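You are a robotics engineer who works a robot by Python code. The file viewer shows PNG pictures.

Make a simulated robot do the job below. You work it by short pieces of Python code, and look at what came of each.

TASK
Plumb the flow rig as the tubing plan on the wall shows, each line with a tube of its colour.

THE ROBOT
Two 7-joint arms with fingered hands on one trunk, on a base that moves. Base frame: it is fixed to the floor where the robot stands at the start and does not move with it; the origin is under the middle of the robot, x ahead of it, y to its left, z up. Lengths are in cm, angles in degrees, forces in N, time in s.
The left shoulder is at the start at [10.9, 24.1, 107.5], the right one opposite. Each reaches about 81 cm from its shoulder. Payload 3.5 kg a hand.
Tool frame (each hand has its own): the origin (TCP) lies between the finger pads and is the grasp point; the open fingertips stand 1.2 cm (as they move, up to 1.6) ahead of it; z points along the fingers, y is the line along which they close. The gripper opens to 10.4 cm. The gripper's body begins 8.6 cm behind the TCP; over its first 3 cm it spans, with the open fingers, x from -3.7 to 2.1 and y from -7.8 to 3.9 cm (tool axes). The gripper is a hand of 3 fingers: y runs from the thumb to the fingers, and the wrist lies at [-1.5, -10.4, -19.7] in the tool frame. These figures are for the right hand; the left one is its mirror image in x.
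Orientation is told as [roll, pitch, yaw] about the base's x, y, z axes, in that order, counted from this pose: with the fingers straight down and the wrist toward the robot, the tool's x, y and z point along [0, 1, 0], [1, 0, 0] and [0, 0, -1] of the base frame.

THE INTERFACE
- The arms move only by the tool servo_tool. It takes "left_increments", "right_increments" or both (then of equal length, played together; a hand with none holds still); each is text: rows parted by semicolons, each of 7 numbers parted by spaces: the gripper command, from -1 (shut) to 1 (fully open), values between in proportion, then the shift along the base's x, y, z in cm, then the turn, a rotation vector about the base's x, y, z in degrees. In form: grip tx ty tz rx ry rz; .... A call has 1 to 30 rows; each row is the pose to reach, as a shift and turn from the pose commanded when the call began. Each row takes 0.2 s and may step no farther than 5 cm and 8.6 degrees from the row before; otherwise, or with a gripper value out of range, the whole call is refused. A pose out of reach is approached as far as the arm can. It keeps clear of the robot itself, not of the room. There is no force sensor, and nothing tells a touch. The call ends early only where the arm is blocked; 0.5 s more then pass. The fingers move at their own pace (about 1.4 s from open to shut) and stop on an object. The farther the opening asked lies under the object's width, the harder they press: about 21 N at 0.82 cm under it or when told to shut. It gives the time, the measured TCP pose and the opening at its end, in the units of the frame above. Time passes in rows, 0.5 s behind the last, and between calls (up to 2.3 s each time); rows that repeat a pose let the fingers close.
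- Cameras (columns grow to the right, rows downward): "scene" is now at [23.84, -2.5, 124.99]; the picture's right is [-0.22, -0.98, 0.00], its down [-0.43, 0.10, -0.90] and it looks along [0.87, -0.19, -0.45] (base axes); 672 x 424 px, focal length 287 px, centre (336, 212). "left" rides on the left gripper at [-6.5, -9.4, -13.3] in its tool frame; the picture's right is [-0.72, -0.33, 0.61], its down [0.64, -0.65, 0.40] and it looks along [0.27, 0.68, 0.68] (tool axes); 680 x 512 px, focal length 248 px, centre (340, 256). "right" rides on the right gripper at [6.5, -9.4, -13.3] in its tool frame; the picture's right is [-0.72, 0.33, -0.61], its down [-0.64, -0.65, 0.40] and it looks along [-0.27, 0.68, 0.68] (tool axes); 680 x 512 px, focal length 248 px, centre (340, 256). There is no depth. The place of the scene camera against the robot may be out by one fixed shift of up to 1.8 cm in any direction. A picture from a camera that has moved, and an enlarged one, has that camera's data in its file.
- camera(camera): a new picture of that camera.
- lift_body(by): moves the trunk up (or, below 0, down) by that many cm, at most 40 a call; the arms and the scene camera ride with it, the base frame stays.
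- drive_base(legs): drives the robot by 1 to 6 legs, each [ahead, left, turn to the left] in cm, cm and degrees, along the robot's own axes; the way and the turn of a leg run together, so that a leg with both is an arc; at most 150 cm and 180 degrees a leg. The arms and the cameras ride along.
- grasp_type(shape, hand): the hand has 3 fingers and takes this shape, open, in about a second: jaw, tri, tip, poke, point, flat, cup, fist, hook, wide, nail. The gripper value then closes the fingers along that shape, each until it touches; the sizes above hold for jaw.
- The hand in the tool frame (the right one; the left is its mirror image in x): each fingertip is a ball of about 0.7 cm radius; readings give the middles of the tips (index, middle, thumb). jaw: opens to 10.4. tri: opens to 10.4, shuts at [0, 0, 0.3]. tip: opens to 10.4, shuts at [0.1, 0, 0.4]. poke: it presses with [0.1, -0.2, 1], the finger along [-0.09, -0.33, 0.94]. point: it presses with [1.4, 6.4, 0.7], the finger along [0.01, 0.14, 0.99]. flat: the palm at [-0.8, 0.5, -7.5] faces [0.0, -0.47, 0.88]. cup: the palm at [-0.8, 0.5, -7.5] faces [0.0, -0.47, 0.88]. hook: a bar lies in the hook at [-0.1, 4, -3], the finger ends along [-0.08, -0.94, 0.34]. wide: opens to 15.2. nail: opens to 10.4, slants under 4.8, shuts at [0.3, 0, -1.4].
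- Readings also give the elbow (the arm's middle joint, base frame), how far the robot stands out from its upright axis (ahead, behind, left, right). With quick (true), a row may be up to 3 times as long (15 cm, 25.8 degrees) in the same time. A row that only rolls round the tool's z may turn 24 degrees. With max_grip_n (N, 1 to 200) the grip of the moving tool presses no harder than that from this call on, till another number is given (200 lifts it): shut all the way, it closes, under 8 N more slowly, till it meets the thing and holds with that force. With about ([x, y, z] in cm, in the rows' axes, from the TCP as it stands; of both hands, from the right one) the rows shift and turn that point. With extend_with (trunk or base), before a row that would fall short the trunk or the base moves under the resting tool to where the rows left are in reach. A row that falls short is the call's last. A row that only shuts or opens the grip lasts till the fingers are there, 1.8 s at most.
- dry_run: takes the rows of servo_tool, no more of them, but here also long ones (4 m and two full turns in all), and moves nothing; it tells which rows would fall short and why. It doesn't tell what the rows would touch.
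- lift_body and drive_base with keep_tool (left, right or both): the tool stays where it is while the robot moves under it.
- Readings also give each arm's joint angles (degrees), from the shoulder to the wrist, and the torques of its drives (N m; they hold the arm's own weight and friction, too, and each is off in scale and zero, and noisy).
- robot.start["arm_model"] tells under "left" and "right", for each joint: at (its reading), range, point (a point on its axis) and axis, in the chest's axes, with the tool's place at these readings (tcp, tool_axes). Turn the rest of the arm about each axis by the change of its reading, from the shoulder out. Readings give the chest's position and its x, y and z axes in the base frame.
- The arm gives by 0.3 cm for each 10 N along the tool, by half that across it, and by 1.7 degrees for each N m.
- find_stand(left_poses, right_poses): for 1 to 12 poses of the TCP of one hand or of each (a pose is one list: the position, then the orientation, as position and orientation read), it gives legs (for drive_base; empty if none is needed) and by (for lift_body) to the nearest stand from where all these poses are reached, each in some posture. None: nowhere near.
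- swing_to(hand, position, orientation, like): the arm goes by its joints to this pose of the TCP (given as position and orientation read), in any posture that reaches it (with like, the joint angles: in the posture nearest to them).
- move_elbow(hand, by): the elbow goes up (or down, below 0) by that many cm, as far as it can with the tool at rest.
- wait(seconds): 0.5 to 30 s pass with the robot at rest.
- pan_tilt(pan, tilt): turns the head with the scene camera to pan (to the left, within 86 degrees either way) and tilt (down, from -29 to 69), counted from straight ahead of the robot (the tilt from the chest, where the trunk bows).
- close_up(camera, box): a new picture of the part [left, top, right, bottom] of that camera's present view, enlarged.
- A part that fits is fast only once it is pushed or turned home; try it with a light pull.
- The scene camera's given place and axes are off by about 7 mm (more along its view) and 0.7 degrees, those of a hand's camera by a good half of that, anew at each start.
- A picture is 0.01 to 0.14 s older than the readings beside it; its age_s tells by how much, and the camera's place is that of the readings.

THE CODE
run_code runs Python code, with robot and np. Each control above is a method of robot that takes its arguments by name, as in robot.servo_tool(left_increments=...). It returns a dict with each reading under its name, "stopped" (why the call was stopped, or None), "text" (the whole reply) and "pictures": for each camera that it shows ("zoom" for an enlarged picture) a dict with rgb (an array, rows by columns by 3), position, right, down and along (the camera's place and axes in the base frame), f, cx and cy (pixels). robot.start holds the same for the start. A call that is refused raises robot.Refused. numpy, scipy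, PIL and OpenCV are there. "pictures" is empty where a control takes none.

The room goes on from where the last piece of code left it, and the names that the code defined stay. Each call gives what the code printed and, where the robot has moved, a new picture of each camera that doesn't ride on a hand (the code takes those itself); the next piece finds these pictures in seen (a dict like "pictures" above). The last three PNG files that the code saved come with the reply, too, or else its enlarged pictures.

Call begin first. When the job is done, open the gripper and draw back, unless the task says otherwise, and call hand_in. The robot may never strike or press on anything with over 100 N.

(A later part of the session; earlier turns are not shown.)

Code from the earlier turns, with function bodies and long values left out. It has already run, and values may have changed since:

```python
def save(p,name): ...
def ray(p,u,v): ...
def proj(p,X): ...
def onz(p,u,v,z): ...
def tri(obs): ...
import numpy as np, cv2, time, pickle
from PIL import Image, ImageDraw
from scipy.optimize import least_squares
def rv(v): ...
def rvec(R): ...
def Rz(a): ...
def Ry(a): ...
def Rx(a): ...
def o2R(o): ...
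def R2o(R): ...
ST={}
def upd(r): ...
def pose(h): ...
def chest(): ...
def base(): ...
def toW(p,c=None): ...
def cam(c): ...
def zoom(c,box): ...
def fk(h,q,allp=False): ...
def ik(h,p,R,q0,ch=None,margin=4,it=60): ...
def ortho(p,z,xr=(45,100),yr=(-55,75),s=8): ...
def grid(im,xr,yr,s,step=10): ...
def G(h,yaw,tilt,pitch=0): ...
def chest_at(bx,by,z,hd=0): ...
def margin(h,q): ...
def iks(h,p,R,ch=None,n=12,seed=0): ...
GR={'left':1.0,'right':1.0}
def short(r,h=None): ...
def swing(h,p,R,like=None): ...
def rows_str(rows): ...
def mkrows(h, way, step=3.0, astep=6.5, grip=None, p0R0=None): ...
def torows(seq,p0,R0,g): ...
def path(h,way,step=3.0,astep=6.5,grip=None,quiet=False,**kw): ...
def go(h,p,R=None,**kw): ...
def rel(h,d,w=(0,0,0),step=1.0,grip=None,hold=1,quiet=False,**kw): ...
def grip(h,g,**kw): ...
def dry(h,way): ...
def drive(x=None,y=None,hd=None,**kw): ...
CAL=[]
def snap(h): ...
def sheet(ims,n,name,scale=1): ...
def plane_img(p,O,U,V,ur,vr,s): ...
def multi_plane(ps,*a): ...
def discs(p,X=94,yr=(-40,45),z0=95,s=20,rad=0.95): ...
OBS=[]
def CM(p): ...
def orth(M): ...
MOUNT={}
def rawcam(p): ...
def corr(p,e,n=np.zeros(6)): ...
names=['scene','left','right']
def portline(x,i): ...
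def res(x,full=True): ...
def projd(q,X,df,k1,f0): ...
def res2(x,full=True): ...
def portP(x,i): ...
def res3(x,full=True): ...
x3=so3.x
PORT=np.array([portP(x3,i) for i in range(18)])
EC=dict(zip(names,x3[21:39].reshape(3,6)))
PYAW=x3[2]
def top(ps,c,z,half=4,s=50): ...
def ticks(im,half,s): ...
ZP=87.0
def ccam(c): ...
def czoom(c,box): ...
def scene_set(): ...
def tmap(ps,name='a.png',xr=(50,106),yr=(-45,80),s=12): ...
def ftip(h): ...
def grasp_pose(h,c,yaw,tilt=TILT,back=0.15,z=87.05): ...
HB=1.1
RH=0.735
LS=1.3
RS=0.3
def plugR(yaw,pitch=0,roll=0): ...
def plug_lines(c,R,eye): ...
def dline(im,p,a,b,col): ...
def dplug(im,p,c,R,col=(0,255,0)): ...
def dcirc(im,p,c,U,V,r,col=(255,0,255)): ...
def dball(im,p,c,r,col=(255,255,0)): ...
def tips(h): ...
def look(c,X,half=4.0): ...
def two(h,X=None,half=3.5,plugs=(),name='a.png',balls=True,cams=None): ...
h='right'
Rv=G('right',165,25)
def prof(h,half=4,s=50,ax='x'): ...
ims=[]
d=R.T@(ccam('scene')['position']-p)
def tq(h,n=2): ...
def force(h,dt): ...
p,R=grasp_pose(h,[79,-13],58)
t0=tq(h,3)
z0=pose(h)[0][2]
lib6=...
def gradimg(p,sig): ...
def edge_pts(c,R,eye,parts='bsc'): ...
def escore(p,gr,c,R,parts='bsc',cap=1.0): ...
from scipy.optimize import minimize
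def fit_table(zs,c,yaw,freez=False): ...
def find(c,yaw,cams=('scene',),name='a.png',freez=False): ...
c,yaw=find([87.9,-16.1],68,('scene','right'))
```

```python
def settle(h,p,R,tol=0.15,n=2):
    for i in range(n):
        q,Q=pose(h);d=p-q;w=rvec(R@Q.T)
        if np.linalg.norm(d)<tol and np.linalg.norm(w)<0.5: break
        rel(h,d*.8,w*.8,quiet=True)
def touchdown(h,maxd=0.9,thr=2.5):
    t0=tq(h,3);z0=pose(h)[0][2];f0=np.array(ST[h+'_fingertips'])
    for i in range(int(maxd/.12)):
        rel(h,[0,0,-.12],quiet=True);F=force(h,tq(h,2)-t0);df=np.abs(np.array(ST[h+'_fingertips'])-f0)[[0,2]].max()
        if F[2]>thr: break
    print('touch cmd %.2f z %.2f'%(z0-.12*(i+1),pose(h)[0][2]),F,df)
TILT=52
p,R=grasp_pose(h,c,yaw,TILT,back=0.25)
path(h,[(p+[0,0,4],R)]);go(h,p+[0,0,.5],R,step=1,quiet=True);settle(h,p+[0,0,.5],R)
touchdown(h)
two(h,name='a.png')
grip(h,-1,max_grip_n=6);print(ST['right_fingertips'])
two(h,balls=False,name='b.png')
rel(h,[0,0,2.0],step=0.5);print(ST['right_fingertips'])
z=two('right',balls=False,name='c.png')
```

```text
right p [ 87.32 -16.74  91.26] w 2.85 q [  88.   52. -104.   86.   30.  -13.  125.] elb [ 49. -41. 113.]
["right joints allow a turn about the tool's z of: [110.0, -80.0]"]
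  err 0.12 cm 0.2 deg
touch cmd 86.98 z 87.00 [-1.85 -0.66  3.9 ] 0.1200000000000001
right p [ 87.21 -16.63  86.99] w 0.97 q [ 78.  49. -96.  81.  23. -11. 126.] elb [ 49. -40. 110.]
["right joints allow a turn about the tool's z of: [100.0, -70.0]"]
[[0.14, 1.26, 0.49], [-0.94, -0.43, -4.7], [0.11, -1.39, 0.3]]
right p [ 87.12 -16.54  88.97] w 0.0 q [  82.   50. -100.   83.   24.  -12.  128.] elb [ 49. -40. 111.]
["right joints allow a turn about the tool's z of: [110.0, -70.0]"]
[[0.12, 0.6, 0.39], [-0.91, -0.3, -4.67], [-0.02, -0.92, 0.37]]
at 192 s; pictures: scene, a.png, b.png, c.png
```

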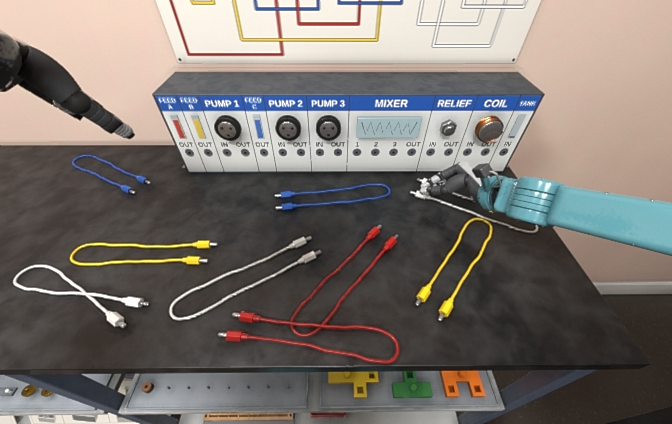

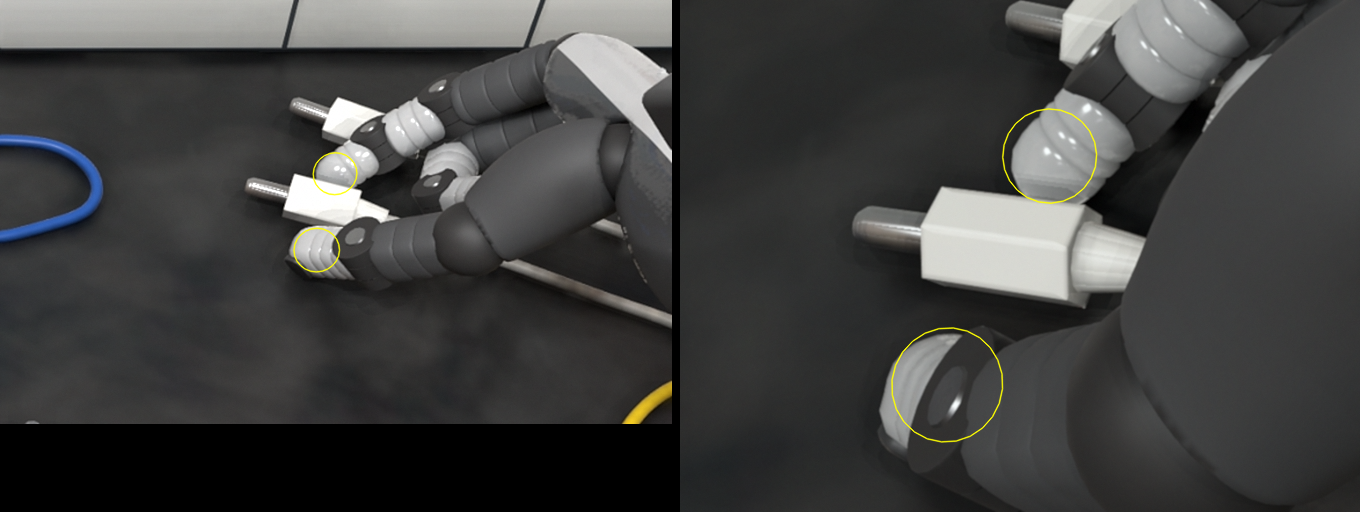

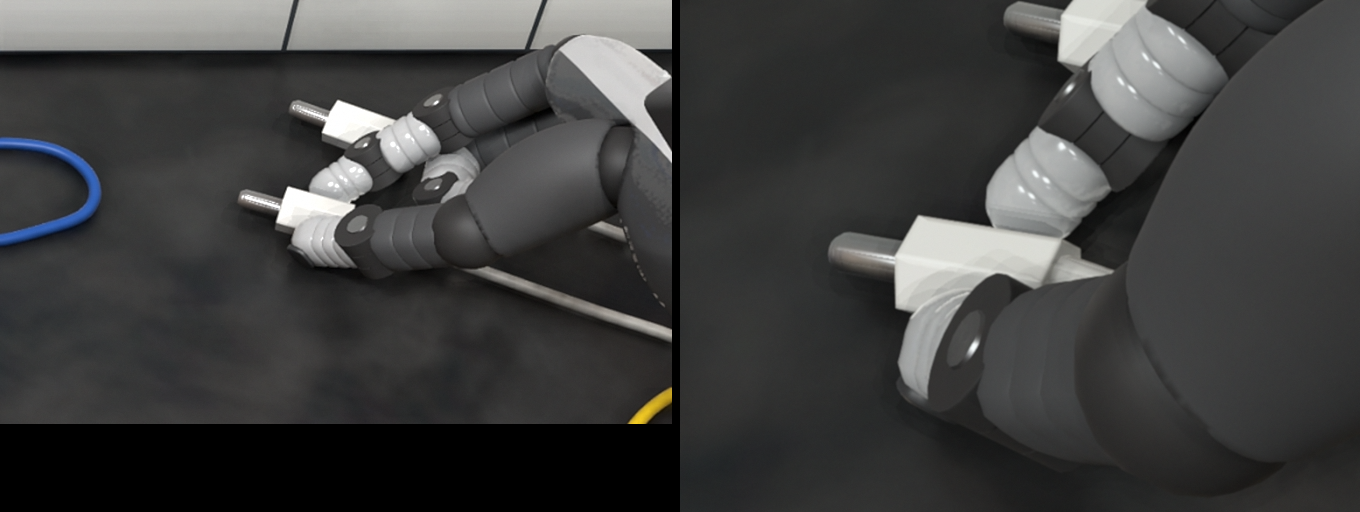

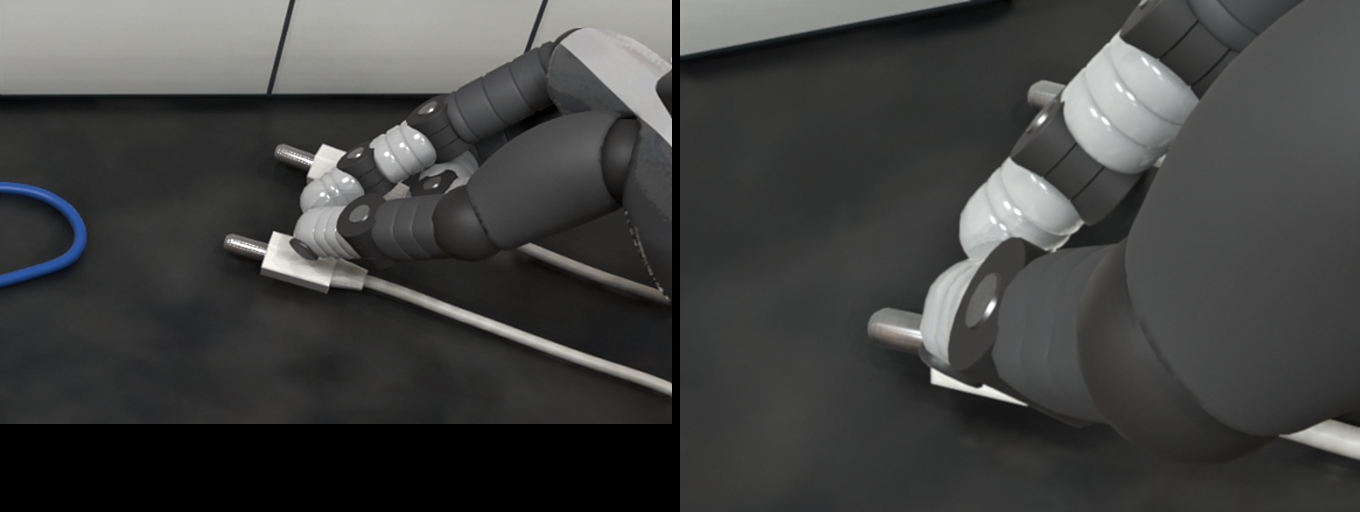

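```python
rel(h,[-1,-2,5],grip=-0.47,quiet=True)
c,yaw=find([87.4,-15.9],68,('scene',))
def cam_pose(h,eye,target,roll,off=(0,0)):
    # tool pose that puts the camera at eye, with the target at angles off (right,down) from the axis
    d=np.array(target,float)-eye;d/=np.linalg.norm(d);r=np.cross(d,[0,0,1.]);r/=np.linalg.norm(r);C=np.stack([r,np.cross(d,r),d],1)
    C=C@Rz(roll)@Ry(-off[0])@Rx(off[1]);R=C@MOUNT[h][1].T
    return np.array(eye,float)-R@MOUNT[h][0],R
for eye in ([86,6,93],[84,4,95]):
  for roll in range(-180,180,30):
    p,R=cam_pose('left',np.array(eye,float),[87.3,-16,87],roll,(15,0))
    wr=p+R@[1.5,-10.4,-19.7]
    if min(p[2],wr[2]-6)>89:
        S=iks('left',p,R,n=5)
        print(eye,roll,'tcp',p.round(),'wrist',wr.round(),[(q.round().tolist(),int(P[3][2])) for q,P in S[:2]])
print(ST['left_joint angles'])
```

```text
plug [ 86.94 -15.87  87.  ] 65.1 score 0.71 [0.42 0.91 0.  ]
[86, 6, 93] -180 tcp [ 83. -11.  92.] wrist [77. 10. 97.] [([58.0, -11.0, -31.0, 41.0, -96.0, 58.0, -39.0], 100), ([89.0, -6.0, -131.0, 41.0, 34.0, 40.0, -78.0], 111)]
[86, 6, 93] 60 tcp [ 92. -10.  90.] wrist [ 93.  10. 100.] []
[86, 6, 93] 90 tcp [ 90. -11.  93.] wrist [ 89.   9. 102.] []
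[86, 6, 93] 120 tcp [ 88. -11.  94.] wrist [ 84.   9. 103.] []
[86, 6, 93] 150 tcp [ 85. -12.  93.] wrist [ 80.   9. 101.] [([71.0, -13.0, -39.0, 24.0, -81.0, 59.0, -15.0], 106), ([90.0, -14.0, -143.0, 24.0, 40.0, 52.0, -38.0], 111)]
[84, 4, 95] -180 tcp [ 83. -13.  92.] wrist [ 75.   6. 100.] [([57.0, -11.0, -38.0, 50.0, -107.0, 51.0, -20.0], 99), ([91.0, -4.0, -122.0, 50.0, 16.0, 23.0, -64.0], 112)]
[84, 4, 95] -150 tcp [ 81. -13.  90.] wrist [74.  8. 96.] [([49.0, -15.0, -23.0, 49.0, -117.0, 54.0, -61.0], 97), ([90.0, -6.0, -132.0, 49.0, 45.0, 26.0, -117.0], 111)]
[84, 4, 95] 60 tcp [ 92. -11.  91.] wrist [ 90.   8. 102.] []
[84, 4, 95] 90 tcp [ 90. -12.  93.] wrist [ 87.   6. 105.] []
[84, 4, 95] 120 tcp [ 88. -13.  94.] wrist [ 82.   5. 105.] []
[84, 4, 95] 150 tcp [ 85. -13.  93.] wrist [ 78.   5. 103.] [([69.0, -12.0, -47.0, 37.0, -92.0, 51.0, 6.0], 105), ([94.0, -11.0, -128.0, 37.0, 19.0, 34.0, -27.0], 113)]
[97.4, 58.2, -59.5, 132.4, 61.1, -107.8, 120.4]
at 194 s; pictures: scene, a.png
```

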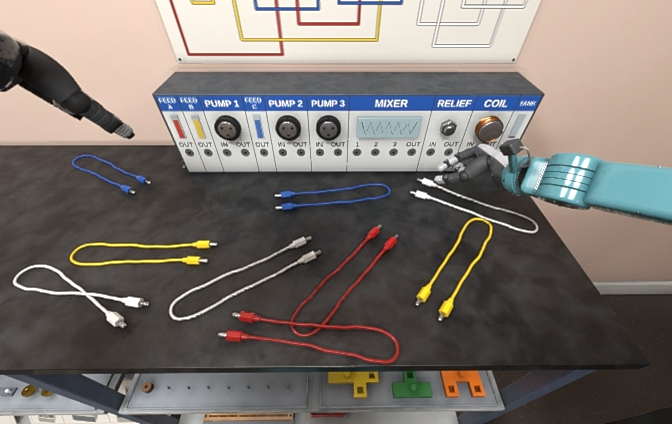

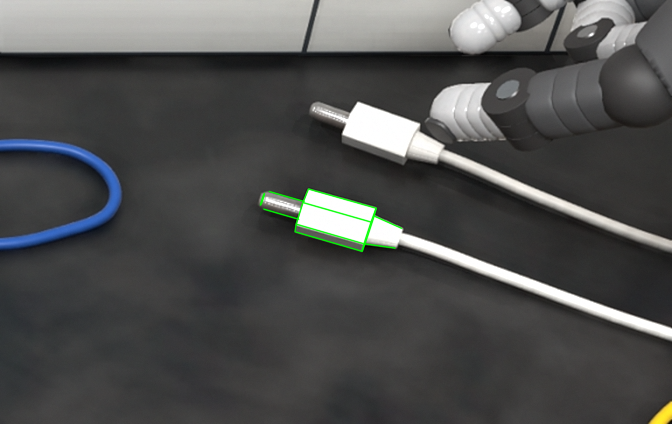

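```python
tg=np.array([86.9,-15.9,87])
for eye in ([86,9,95],[84,10,96],[82,9,95]):
 for off in ((30,0),(35,-20),(30,25)):
  for roll in range(-180,180,30):
    p,R=cam_pose('left',np.array(eye,float),tg,roll,off)
    wr=p+R@[1.5,-10.4,-19.7]
    if min(p[2],wr[2]-6)>90 and p[0]<88 and wr[0]<86:
        S=[s for s in iks('left',p,R,n=4) if s[1][3][2]>103]
        if S: print(eye,off,roll,'tcp',p.round(),'wrist',wr.round(),[(q.round().tolist(),int(P[3][2])) for q,P in S[:1]])
```

```text
[86, 9, 95] (30, 0) -180 tcp [78. -7. 94.] wrist [ 79.  15. 100.] [([91.0, 4.0, -121.0, 47.0, 10.0, 55.0, -66.0], 112)]
[86, 9, 95] (30, 0) 150 tcp [81. -8. 97.] wrist [ 82.  14. 103.] [([70.0, -5.0, -40.0, 34.0, -73.0, 76.0, -13.0], 105)]
[86, 9, 95] (35, -20) -180 tcp [ 78.  -6. 100.] wrist [ 80.  16. 100.] [([87.0, 5.0, -113.0, 41.0, 18.0, 70.0, -64.0], 110)]
[86, 9, 95] (35, -20) -150 tcp [75. -4. 95.] wrist [80. 17. 97.] [([86.0, 3.0, -122.0, 37.0, 14.0, 74.0, -94.0], 109)]
[86, 9, 95] (35, -20) 150 tcp [ 84.  -7. 103.] wrist [ 82.  16. 102.] [([69.0, -5.0, -35.0, 31.0, -57.0, 73.0, -14.0], 105)]
[86, 9, 95] (30, 25) 150 tcp [77. -6. 91.] wrist [ 81.  12. 104.] [([72.0, -7.0, -42.0, 32.0, -92.0, 88.0, -17.0], 106)]
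[84, 10, 96] (30, 0) -180 tcp [78. -6. 94.] wrist [ 77.  15. 101.] [([92.0, 11.0, -116.0, 61.0, 2.0, 43.0, -61.0], 113)]
[84, 10, 96] (30, 0) 120 tcp [85. -7. 99.] wrist [ 83.  14. 105.] [([76.0, -6.0, -43.0, 27.0, -63.0, 70.0, 14.0], 108)]
[84, 10, 96] (30, 0) 150 tcp [80. -7. 98.] wrist [ 79.  14. 104.] [([104.0, -1.0, -142.0, 52.0, 45.0, 57.0, -48.0], 118)]
[84, 10, 96] (35, -20) -180 tcp [ 77.  -6. 100.] wrist [ 78.  17. 101.] [([88.0, 13.0, -109.0, 58.0, 15.0, 56.0, -64.0], 111)]
[84, 10, 96] (35, -20) -150 tcp [74. -4. 95.] wrist [77. 18. 98.] [([94.0, 8.0, -131.0, 56.0, 26.0, 62.0, -100.0], 113)]
[84, 10, 96] (35, -20) 150 tcp [ 83.  -6. 103.] wrist [ 80.  16. 103.] [([101.0, 2.0, -139.0, 52.0, 62.0, 63.0, -52.0], 117)]
[84, 10, 96] (30, 25) 150 tcp [76. -5. 92.] wrist [ 79.  13. 105.] [([66.0, -2.0, -42.0, 51.0, -94.0, 86.0, -4.0], 103)]
[82, 9, 95] (30, 0) -180 tcp [77. -8. 94.] wrist [ 74.  13. 100.] [([97.0, 8.0, -127.0, 68.0, 27.0, 36.0, -77.0], 115)]
[82, 9, 95] (30, 0) 120 tcp [84. -8. 99.] wrist [ 81.  13. 104.] [([68.0, -2.0, -43.0, 44.0, -67.0, 60.0, 22.0], 104)]
[82, 9, 95] (30, 0) 150 tcp [80. -8. 97.] wrist [ 77.  13. 103.] [([104.0, 1.0, -138.0, 60.0, 49.0, 48.0, -54.0], 118)]
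[82, 9, 95] (35, -20) -180 tcp [ 77.  -7. 100.] wrist [75. 15. 99.] [([95.0, 10.0, -124.0, 65.0, 41.0, 51.0, -82.0], 114)]
[82, 9, 95] (35, -20) -150 tcp [73. -6. 95.] wrist [75. 16. 97.] [([85.0, 14.0, -112.0, 63.0, 9.0, 49.0, -94.0], 109)]
[82, 9, 95] (35, -20) 150 tcp [ 82.  -7. 103.] wrist [ 77.  15. 102.] [([95.0, 10.0, -120.0, 61.0, 49.0, 48.0, -55.0], 114)]
[82, 9, 95] (30, 25) 120 tcp [77. -8. 95.] wrist [ 81.  12. 105.] [([72.0, -6.0, -45.0, 36.0, -73.0, 82.0, 15.0], 106)]
[82, 9, 95] (30, 25) 150 tcp [76. -7. 91.] wrist [ 77.  11. 104.] [([105.0, -3.0, -142.0, 58.0, 24.0, 50.0, -41.0], 119)]
at 194 s; pictures: none, as the robot has not moved
```

```python
pO,RO=cam_pose('left',np.array([84,10,96.]),tg,150,(30,0))
go('right',[82,-24,96],quiet=True)
go('left',[62,25,116],quiet=True)
q,e,P=ik('left',[64,6,114],RO,[90,5,-110,70,20,55,-45]);print(q,e)
swing('left',[64,6,114],RO,like=q)
print(dry('left',[(pO+[0,0,5],RO),(pO,RO)]))
```

```text
[ 127.85   46.85 -125.75  117.87   14.52   33.58  -29.26] 0.002492779589268851
left p [ 64.03   6.04 114.04] w 3.76 q [ 129.   49. -122.  119.   10.   33.  -22.] elb [ 48.  50. 127.]
every row is in reach
left fingertips at the last pose, as now bent (base frame): [[73.1, -29.8, 96.7], [74.3, -24.5, 98.9], [77.8, -28.9, 98.7]]
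at 200 s; pictures: scene
```

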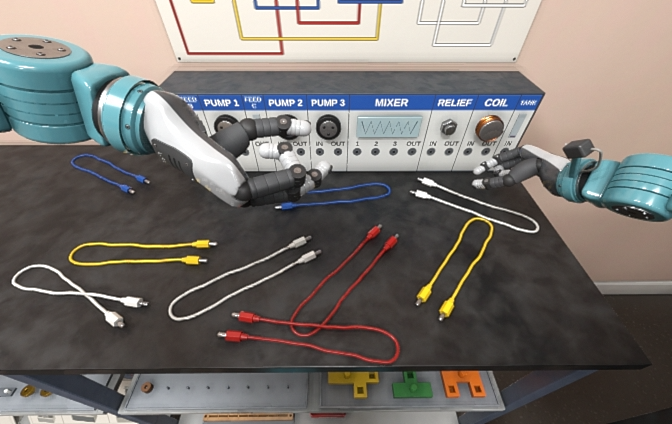

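```python
path('left',[(pO+[0,0,5],RO),(pO,RO)])
def upright(z,X,half=2.5,s=90):
    d=np.array(X)-z['position'];d/=np.linalg.norm(d);r=np.cross(d,[0,0,1.]);r/=np.linalg.norm(r)
    return plane_img(z,X,r,np.cross(d,r),(-half,half),(-half*.75,half*.75),s)[0]
h='right';TILT=45
p,R=grasp_pose(h,c,yaw,TILT,back=0.0)
path(h,[(p+[0,0,4],R)]);go(h,p+[0,0,.5],R,step=1,quiet=True);settle(h,p+[0,0,.5],R)
ims=[upright(look('left',tg,4),tg,3.5,80)]
touchdown(h)
zl=look('left',tg,4);ims.append(upright(zl,tg,3.5,80))
sheet(ims,2,'a.png')
two(h,cams=('left','right'),plugs=[(c,plugR(yaw))],name='b.png');print(zl['position'],tips(h))
```

```text
left p [80.33 -7.11 97.73] w 3.76 q [  94.    7. -116.   52.   13.   51.  -34.] elb [ 59.  30. 114.]
["left joints allow a turn about the tool's z of: [260.0, -220.0]"]
  err 0.11 cm 0.2 deg
right p [ 86.98 -16.34  91.18] w 2.58 q [  95.   50. -110.   90.   32.  -23.  126.] elb [ 50. -40. 115.]
["right joints allow a turn about the tool's z of: [110.0, -90.0]"]
  err 0.27 cm 0.2 deg
touch cmd 86.91 z 87.04 [ 0.32 -0.51  3.97] 0.18999999999999995
[84.1   9.02 95.8 ] [[ 88.99 -16.9   86.73]
 [ 85.03 -19.61  89.67]
 [ 85.05 -14.96  86.85]]
at 215 s; pictures: scene, a.png, b.png
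```

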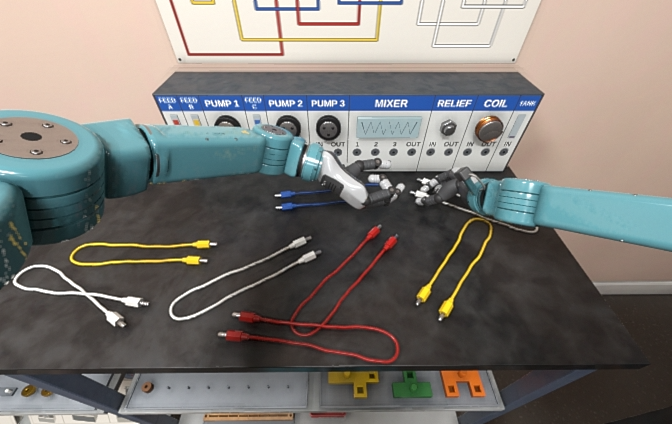

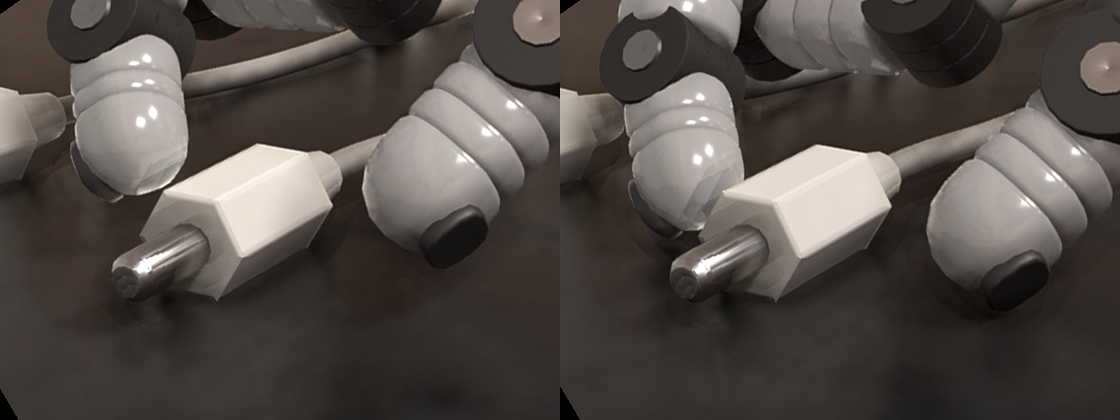

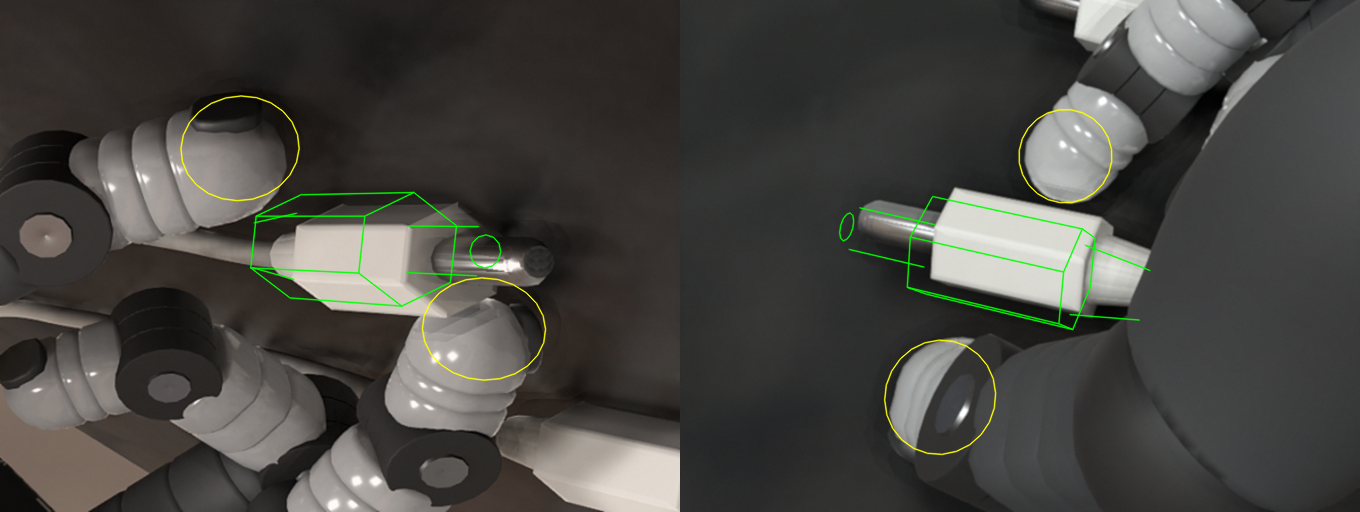

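```python
sl=snap('left');sr=snap('right');ss=[cam('scene'),zoom('scene',[150,100,350,200]),zoom('scene',[340,100,540,200])]
ims=[]
for s in(sl,sr,ss):
    cs=[corr(p,EC[p['cam']]) for p in s]
    im=multi_plane(cs,[96.3,0,92.16],[0,-1,0],[0,0,-1],(-42,40),(-3,3),18)[0]
    for P in PORT: cv2.drawMarker(im,(int((42-P[1])*18),54),(0,255,0),cv2.MARKER_CROSS,10)
    ims.append(im)
sheet(ims,1,'a.png');sheet([sl[0]['rgb'],sr[0]['rgb']],2,'b.png')
zs=[look(k,tg,4) for k in('scene','left','right')]
for sub in([0,1],[1,2],[0,2],[0,1,2]):
    best=None
    for dz in(-.3,-.5):
        ZP=87+dz;o=fit_table([zs[i] for i in sub],[87.3,-16.0],65,True)
        if best is None or o[3]>best[3]: best=o
    print(sub,best[0],best[1],best[2][:,0],best[3])
sheet([dplug(z['rgb'].copy(),z,best[0],best[2]) for z in zs],3,'c.png',.8)
```

```text
[0, 1] [ 87.45 -16.05  86.8 ] 64.77037404987728 [ 0.43  0.9  -0.01] 0.4766595679995601
[1, 2] [ 87.14 -16.11  86.97] 74.34463174544447 [0.27 0.95 0.18] 0.49886765199034006
[0, 2] [ 87.16 -15.91  87.06] 42.55883013858758 [ 0.65  0.6  -0.47] 0.4612005851231158
[0, 1, 2] [ 87.31 -15.97  86.88] 66.63238951096922 [0.4  0.92 0.02] 0.4619050565425431
at 215 s; pictures: a.png, b.png, c.png
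```

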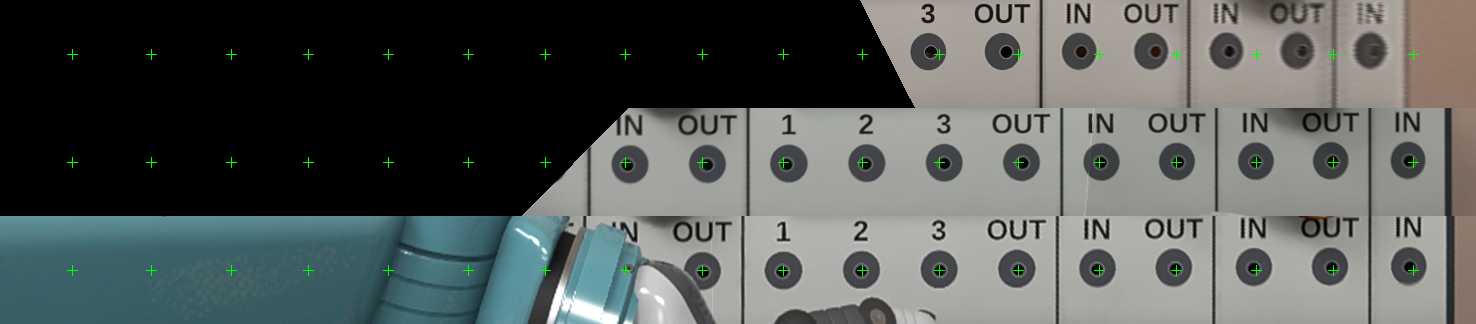

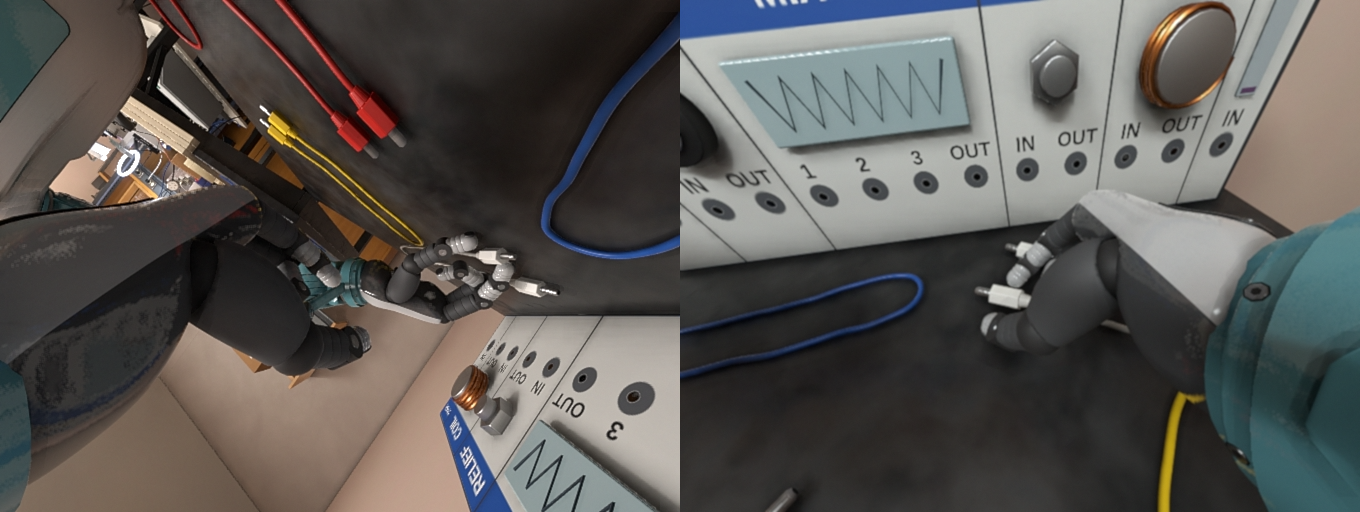

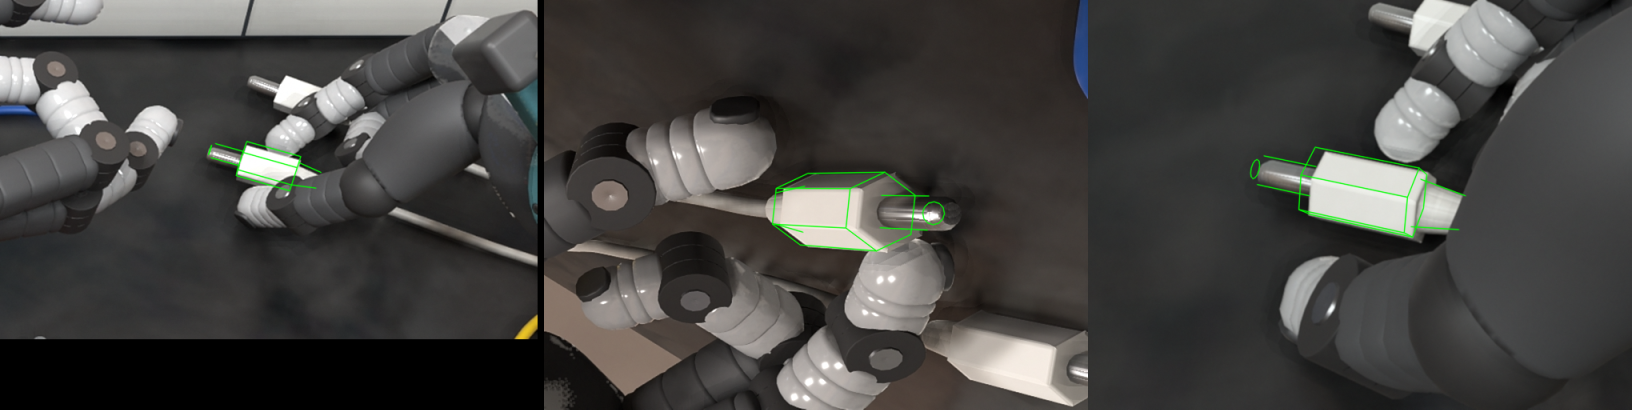

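```python
def add_view(c,s,shift=None):
    k=len(CAL);CAL.append((c,s));l=[]
    for p in s[1:]:
        q=corr(p,EC[c]);X=96.3+(shift or 0)
        for P,uv,r_,sd in discs(q,X=X,z0=92.16,rad=0.98):
            i=int(np.argmin(np.abs(PORT[:,1]-P[1])))
            if sd<0.03 and abs(PORT[i,1]-P[1])<1.5 and abs(P[2]-92.16)<1.2: OBS.append((k,c,p,i,uv));l.append(i)
    print(k,c,sorted(l))
add_view('left',sl,0.45);add_view('right',sr);add_view('scene',ss)
def bundle(x0=None,ns=(.06,.08)):
    global res3
    NC=len(CAL)
    def res3(x,full=True):
        E=x[21:39].reshape(3,6);N=x[39:].reshape(-1,6);r=[];cache={}
        for k,c,p,i,uv in OBS:
            j=names.index(c)
            if id(p) not in cache: cache[id(p)]=corr(p,E[j],N[k])
            r+=list((proj(cache[id(p)],portP(x,i))-uv)/0.05)
        if not full: return np.array(r)*.05
        r+=list((N/([ns[0]]*3+[ns[1]]*3)).ravel())+list((E[1:]/[.35,.35,.6,.4,.4,.4]).ravel())+list(E[0]/[1.2,1.2,1.2,.5,.5,.5])
        return np.array(r)
    so=least_squares(res3,np.r_[x3[:39],np.zeros(6*NC)]);x=so.x;sd=np.sqrt(np.diag(np.linalg.inv(so.jac.T@so.jac)))
    print(x[:3],sd[:3],x[3],x[20]);print(x[21:39].reshape(3,6));print('rms',res3(x,False).std());print(x[39:].reshape(-1,6));return x
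x4=bundle()
```

```text
13 left [11, 12, 13, 14, 15, 16, 17]
14 right [7, 8, 9, 10, 11, 12, 14, 15, 16, 17]
15 scene [9, 10, 11, 12, 13, 14, 15, 16, 17]
[96.43 92.08  0.68] [0.05 0.05 0.07] 38.09865968735937 -36.66335738241206
[[ 1.47  1.38  0.35 -0.33  0.22 -0.13]
 [ 0.4   0.16  0.95 -0.41 -0.27 -0.11]
 [ 0.43  0.36 -0.55  0.04  0.09 -0.  ]]
rms 0.013562840436944817
[[-0.01 -0.    0.   -0.    0.01 -0.  ]
 [ 0.02  0.01  0.02  0.04 -0.04  0.06]
 [ 0.02  0.01  0.04 -0.02 -0.05 -0.06]
 [ 0.03 -0.02 -0.03 -0.05  0.01 -0.01]
 [ 0.04 -0.06 -0.02 -0.08 -0.02  0.07]
 [ 0.03 -0.11 -0.02 -0.03 -0.   -0.07]
 [ 0.03 -0.    0.    0.02 -0.02 -0.04]
 [ 0.07 -0.01  0.   -0.02 -0.05  0.01]
 [ 0.02  0.02 -0.02  0.03  0.    0.07]
 [-0.08 -0.04  0.07 -0.01 -0.01 -0.01]
 [-0.05  0.03 -0.04  0.01  0.07 -0.01]
 [-0.02  0.05  0.03  0.   -0.01 -0.06]
 [ 0.06  0.03 -0.05  0.01 -0.01 -0.03]
 [-0.07  0.01 -0.05 -0.05  0.03  0.  ]
 [-0.12  0.08  0.07  0.03 -0.01  0.05]
 [ 0.   -0.   -0.   -0.    0.    0.  ]]
at 215 s; pictures: none, as the robot has not moved
```

```python
def adopt(x):
    global x3,PORT,EC,PYAW
    x3=x;PORT=np.array([portP(x,i) for i in range(18)]);EC=dict(zip(names,x[21:39].reshape(3,6)));PYAW=x[2];pickle.dump((PORT,EC,MOUNT),open('cal.pkl','wb'))
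adopt(x4);N=x4[39:].reshape(-1,6)
def rawlook(c,X,half):
    f=ccam(c);uv=proj(f,X);H,W=f['rgb'].shape[:2];dist=(np.array(X)-f['position'])@f['along']
    hh=float(np.clip(half*f['f']/dist,H/14,H/2));hw=hh*W/H
    u=np.clip(uv[0],hw,W-hw);v=np.clip(uv[1],hh,H-hh)
    return zoom(c,[u-hw,v-hh,u+hw,v+hh])
ZZ=[corr(rawlook(k,tg,3),EC[k],N[j]) for k,j in(('scene',15),('left',13),('right',14))]
for z,n in zip(ZZ,'abc'): Image.fromarray(cv2.resize(z['rgb'],None,fx=2,fy=2,interpolation=cv2.INTER_CUBIC)).save(n+'.png')
```

```text
at 215 s; pictures: a.png, b.png, c.png
```

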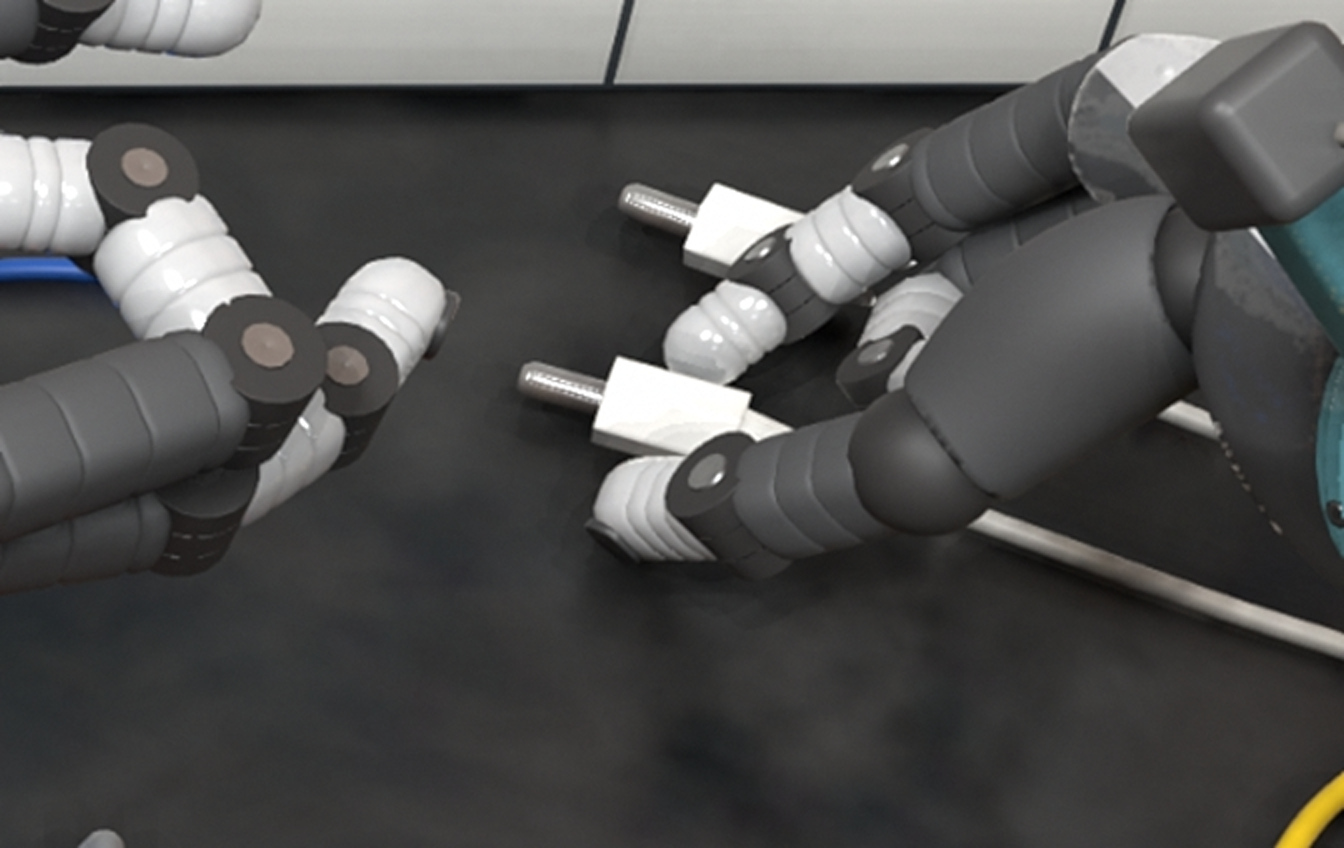

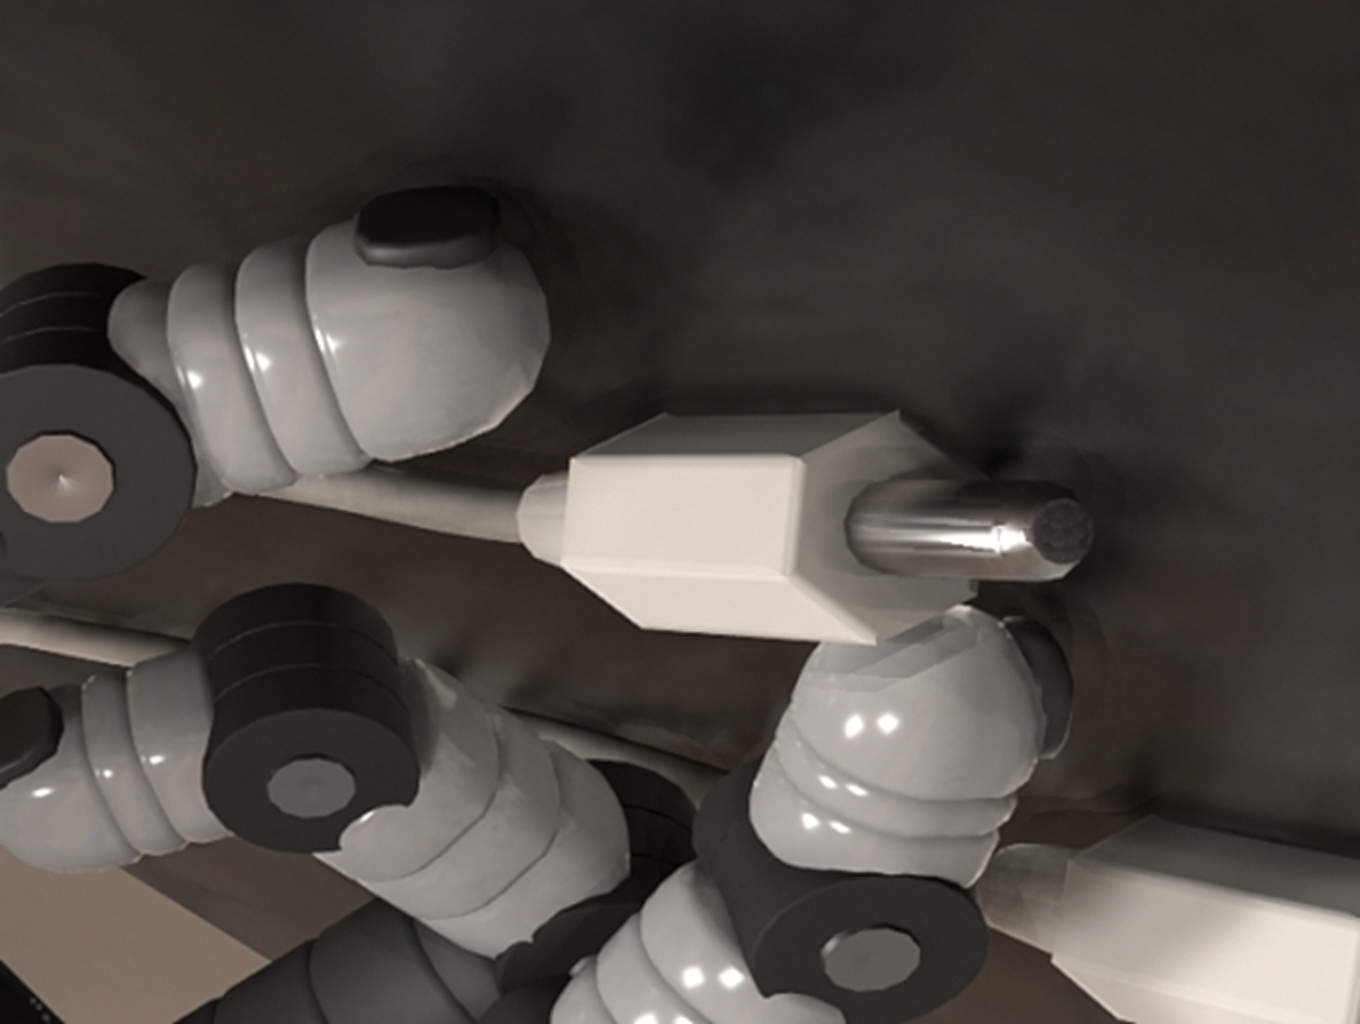

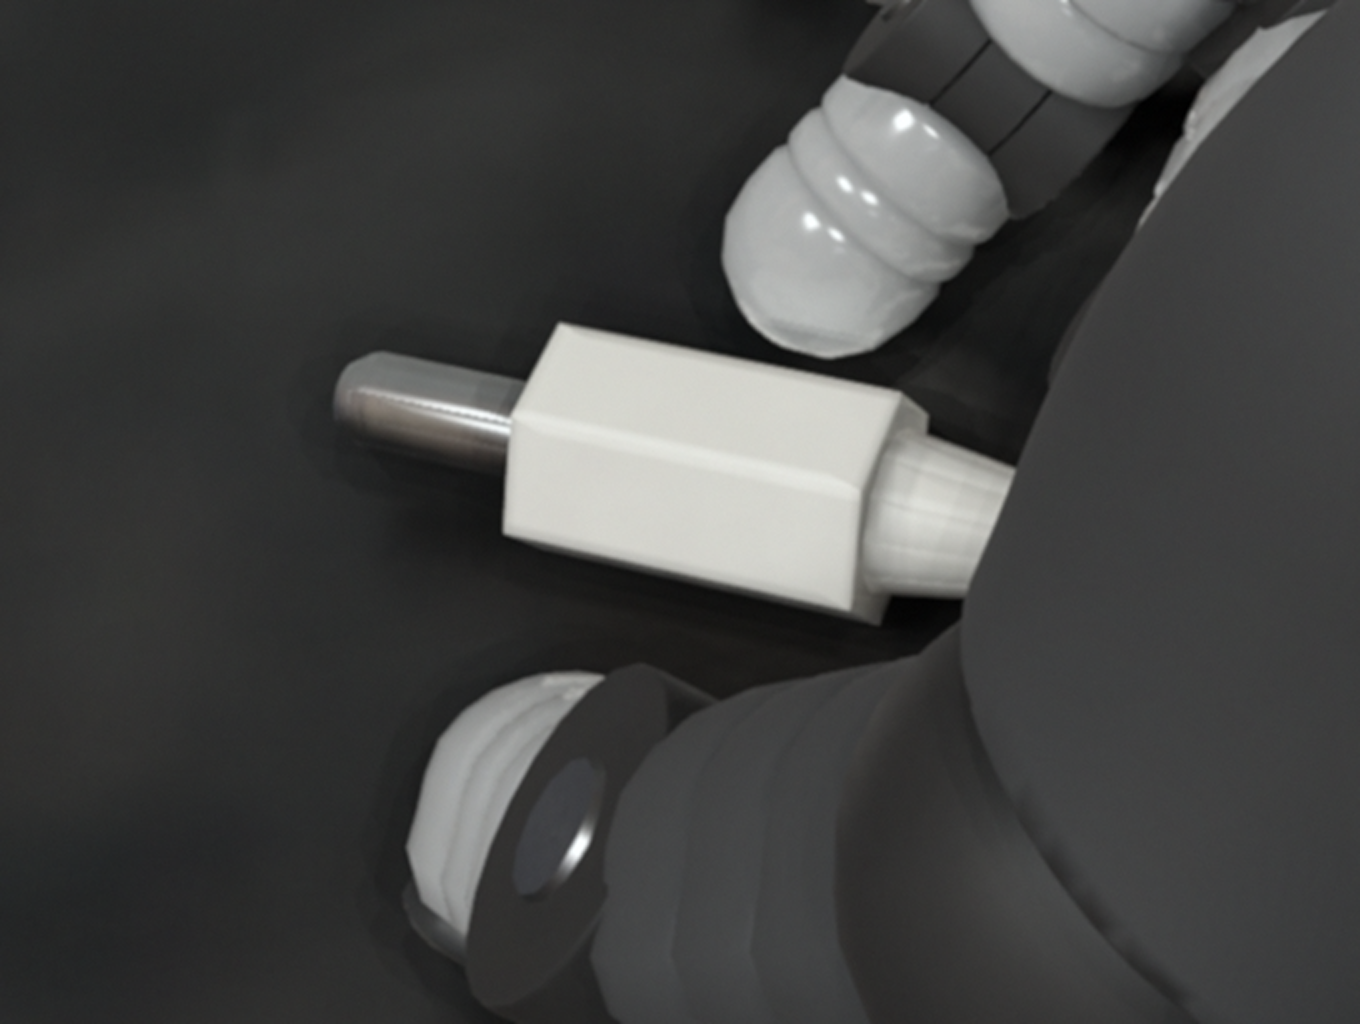

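```python
ob=[(1,1,0,803,457),(1,1,1,790,577),(1,1,2,877,643),(1,1,5,899,411),(1,-1,0,570,458),(1,-1,1,563,567),(1,-1,2,643,628),(1,-1,5,667,413),
(2,1,2,559,322),(2,1,1,510,415),(2,1,0,503,534),(2,-1,2,899,391),(2,-1,1,862,490),(2,-1,0,851,610),(2,-1,5,879,624),(2,-1,3,928,415),(0,1,2,617,356),(0,-1,2,751,393),(0,1,5,591,443)]
def rr(x):
    R=plugR(x[3],x[4],x[5]);r=[]
    for k,s,v,u,w in ob: r+=list(proj(ZZ[k],x[:3]+R@[s*x[6],x[7]*np.cos(v*np.pi/3),x[7]*np.sin(v*np.pi/3)])*2-[u,w])
    r+=list(proj(ZZ[1],x[:3]+R@[x[6]+x[8],0,0])*2-[1062,531])
    return np.array(r)
so=least_squares(rr,[87.3,-16,86.8,65,0,0,1.1,.73,1.3]);print(so.x,rr(so.x).round())
X,e=tri([(ZZ[1],459,364),(ZZ[2],414,126),(ZZ[0],354,173)]);p,R=pose('right');print(X,e,R.T@(X-p),105/2/ZZ[2]['f']*((X-ZZ[2]['position'])@ZZ[2]['along']),ST['right_fingertips'])
X,e=tri([(ZZ[1],215,165),(ZZ[2],270,405),(ZZ[0],323,255)]);print(X,e,R.T@(X-p))
print('panel foot',tri([(ZZ[0],608/2,84/2),(corr(sr[0],EC['right'],N[14]),328.5,226)]))
```

```text
[ 87.31 -16.02  86.73  65.82  -0.09   0.15   1.1    0.75   1.37] [-3.  1. -2. -1.  1.  1.  3. -3.  2.  0. -2. -2.  1. -1. -2.  1. -0.  1.  0.  0.  0. -3.  2.  1. -1. -0. -1. -1.  0. -0. -0. -1.  0.  1.  1.  0.  0.
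 -1.  0. -0.]
[ 88.78 -16.86  87.06] [0.12, 0.09, 0.04] [0.11 1.96 0.06] 0.6683583908515767 [[-0.09, 2.17, 0.33], [-0.91, -0.3, -4.67], [0.04, -2.22, 0.33]]
[ 84.86 -14.99  87.03] [0.02, 0.07, 0.08] [ 0.09 -2.38  0.12]
panel foot (array([ 96.4 , -16.77,  86.64]), [0.02, 0.02])
at 215 s; pictures: none, as the robot has not moved
```

```python
ZP=86.73;RH=0.75;LS=1.4;tg=np.array([87.31,-16.02,86.73]);yaw=65.8
h='right';a=Rz(yaw)[:,0]
rel(h,[0,0,.4],quiet=True);rel(h,np.array([.49,-.09,0])+.15*a,quiet=True);rel(h,[0,0,-.4],step=.2,quiet=True)
ims=[]
def obs(lbl):
    ims.append(upright(look('left',tg,4),tg+[0,0,.5],3,80));print(lbl,pose(h)[0],ST[h+'_width'],ST[h+'_fingertips'][0],ST[h+'_fingertips'][2],ST[h+'_joint torques'])
obs('open')
grip(h,-1,max_grip_n=3,quiet=True);obs('3N')
upd(robot.wait(seconds=1.5));obs('wait')
for i in range(3):
    rel(h,[0,0,.3],quiet=True);obs('up')
sheet(ims,3,'a.png')
```

```text
open [ 87.39 -16.09  87.21] 2.77 [0.0, 2.08, 0.35] [0.11, -2.14, 0.35] [11.1, 1.85, 3.97, -0.21, -0.2, 0.11, -0.08]
3N [ 87.41 -16.1   87.24] 0.7 [0.01, 1.32, 0.57] [0.05, -1.35, 0.4] [10.87, 2.2, 3.63, 0.5, -0.19, 0.11, -0.11]
wait [ 87.39 -16.09  87.21] 0.7 [0.16, 1.19, 0.4] [0.08, -1.21, 0.4] [11.27, 1.97, 4.22, -0.08, -0.22, 0.04, -0.11]
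up [ 87.42 -16.1   87.21] 0.7 [0.05, 1.18, 0.37] [-0.01, -1.32, 0.28] [13.26, 2.32, 5.84, 0.12, -0.31, 0.37, 0.04]
up [ 87.52 -16.01  87.53] 0.71 [0.05, 1.18, 0.37] [-0.01, -1.32, 0.28] [13.45, 2.22, 5.46, 0.03, -0.22, 0.42, -0.03]
up [ 87.39 -16.03  87.84] 0.74 [0.05, 1.18, 0.37] [0.17, -1.22, 0.32] [13.36, 2.01, 5.46, 0.13, -0.24, 0.28, -0.01]
at 222 s; pictures: scene, a.png
```

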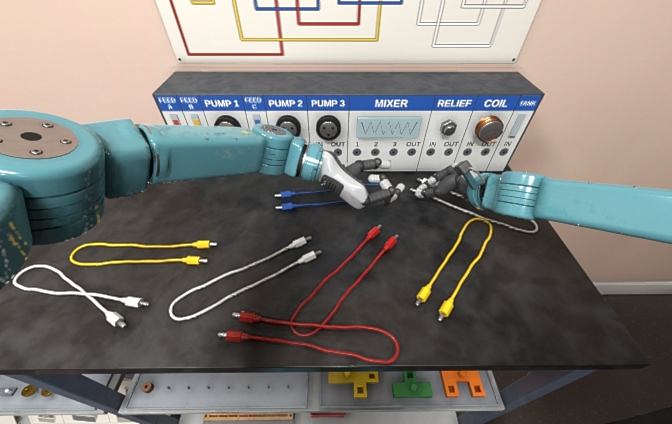

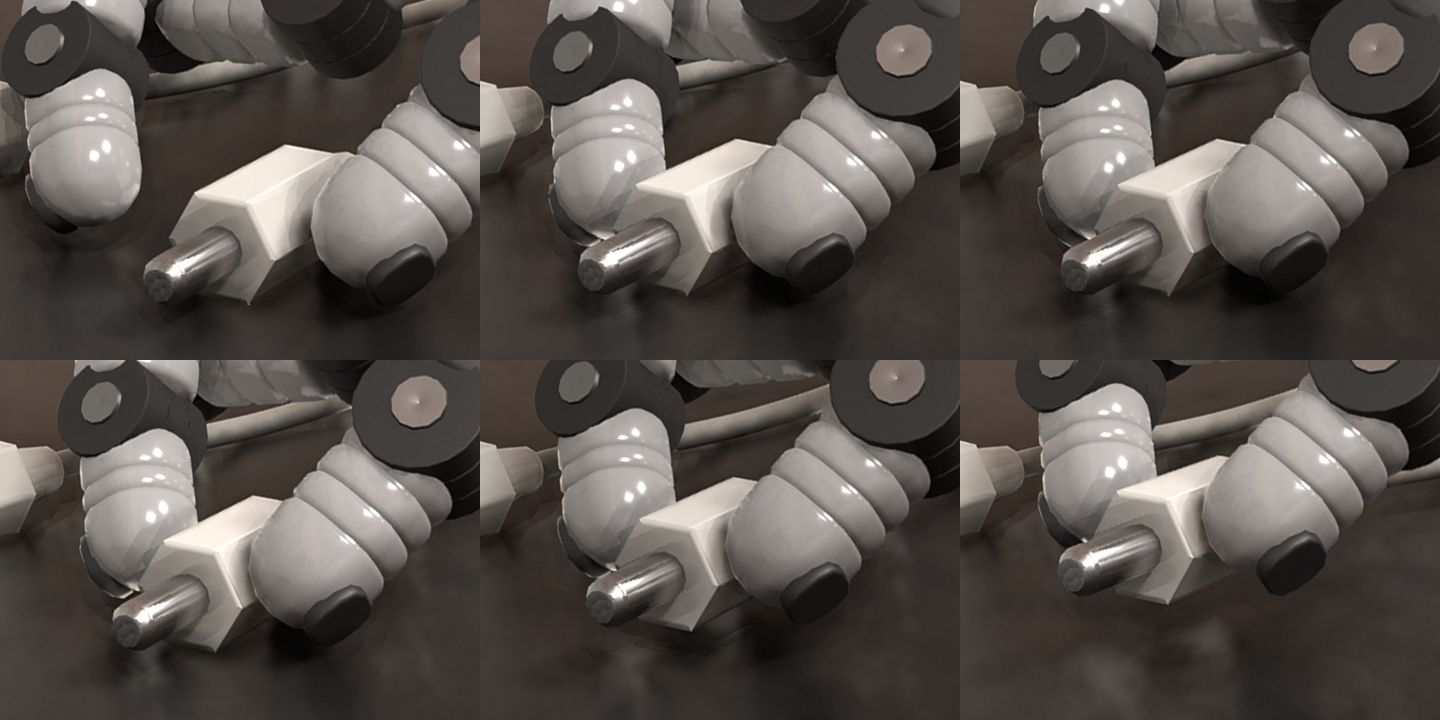

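```python
ims=[]
upd(robot.wait(seconds=3));obs('wait')
for f in(4,5,6.5,8,10):
    grip(h,-1,max_grip_n=f,quiet=True);upd(robot.wait(seconds=1));obs(f)
    if ST[h+'_width']<0.3: break
sheet(ims,3,'a.png')
```

```text
wait [ 87.39 -16.03  87.82] 0.67 [0.05, 1.18, 0.37] [0.21, -1.21, 0.31] [13.05, 1.53, 5.66, -0.09, -0.32, 0.38, 0.05]
4 [ 87.39 -16.03  87.82] 0.67 [0.05, 1.18, 0.37] [0.21, -1.21, 0.31] [13.19, 1.63, 5.71, 0.07, -0.3, 0.33, 0.02]
5 [ 87.39 -16.03  87.82] 0.67 [0.05, 1.18, 0.37] [0.21, -1.21, 0.31] [13.18, 1.54, 5.75, -0.05, -0.31, 0.33, 0.04]
6.5 [ 87.39 -16.03  87.82] 0.67 [0.05, 1.18, 0.37] [0.21, -1.21, 0.31] [13.1, 1.56, 5.77, 0.17, -0.29, 0.34, -0.01]
8 [ 87.39 -16.02  87.88] 0.6 [0.18, 0.49, 0.3] [0.15, -0.72, 0.19] [11.94, 1.87, 4.84, -0.21, -0.25, 0.12, -0.04]
10 [ 87.43 -16.13  88.05] 0.0 [0.3, 0.45, 0.35] [0.21, -0.46, 0.28] [11.7, 2.17, 4.48, -0.29, -0.28, 0.02, -0.06]
at 233 s; pictures: scene, a.png
```

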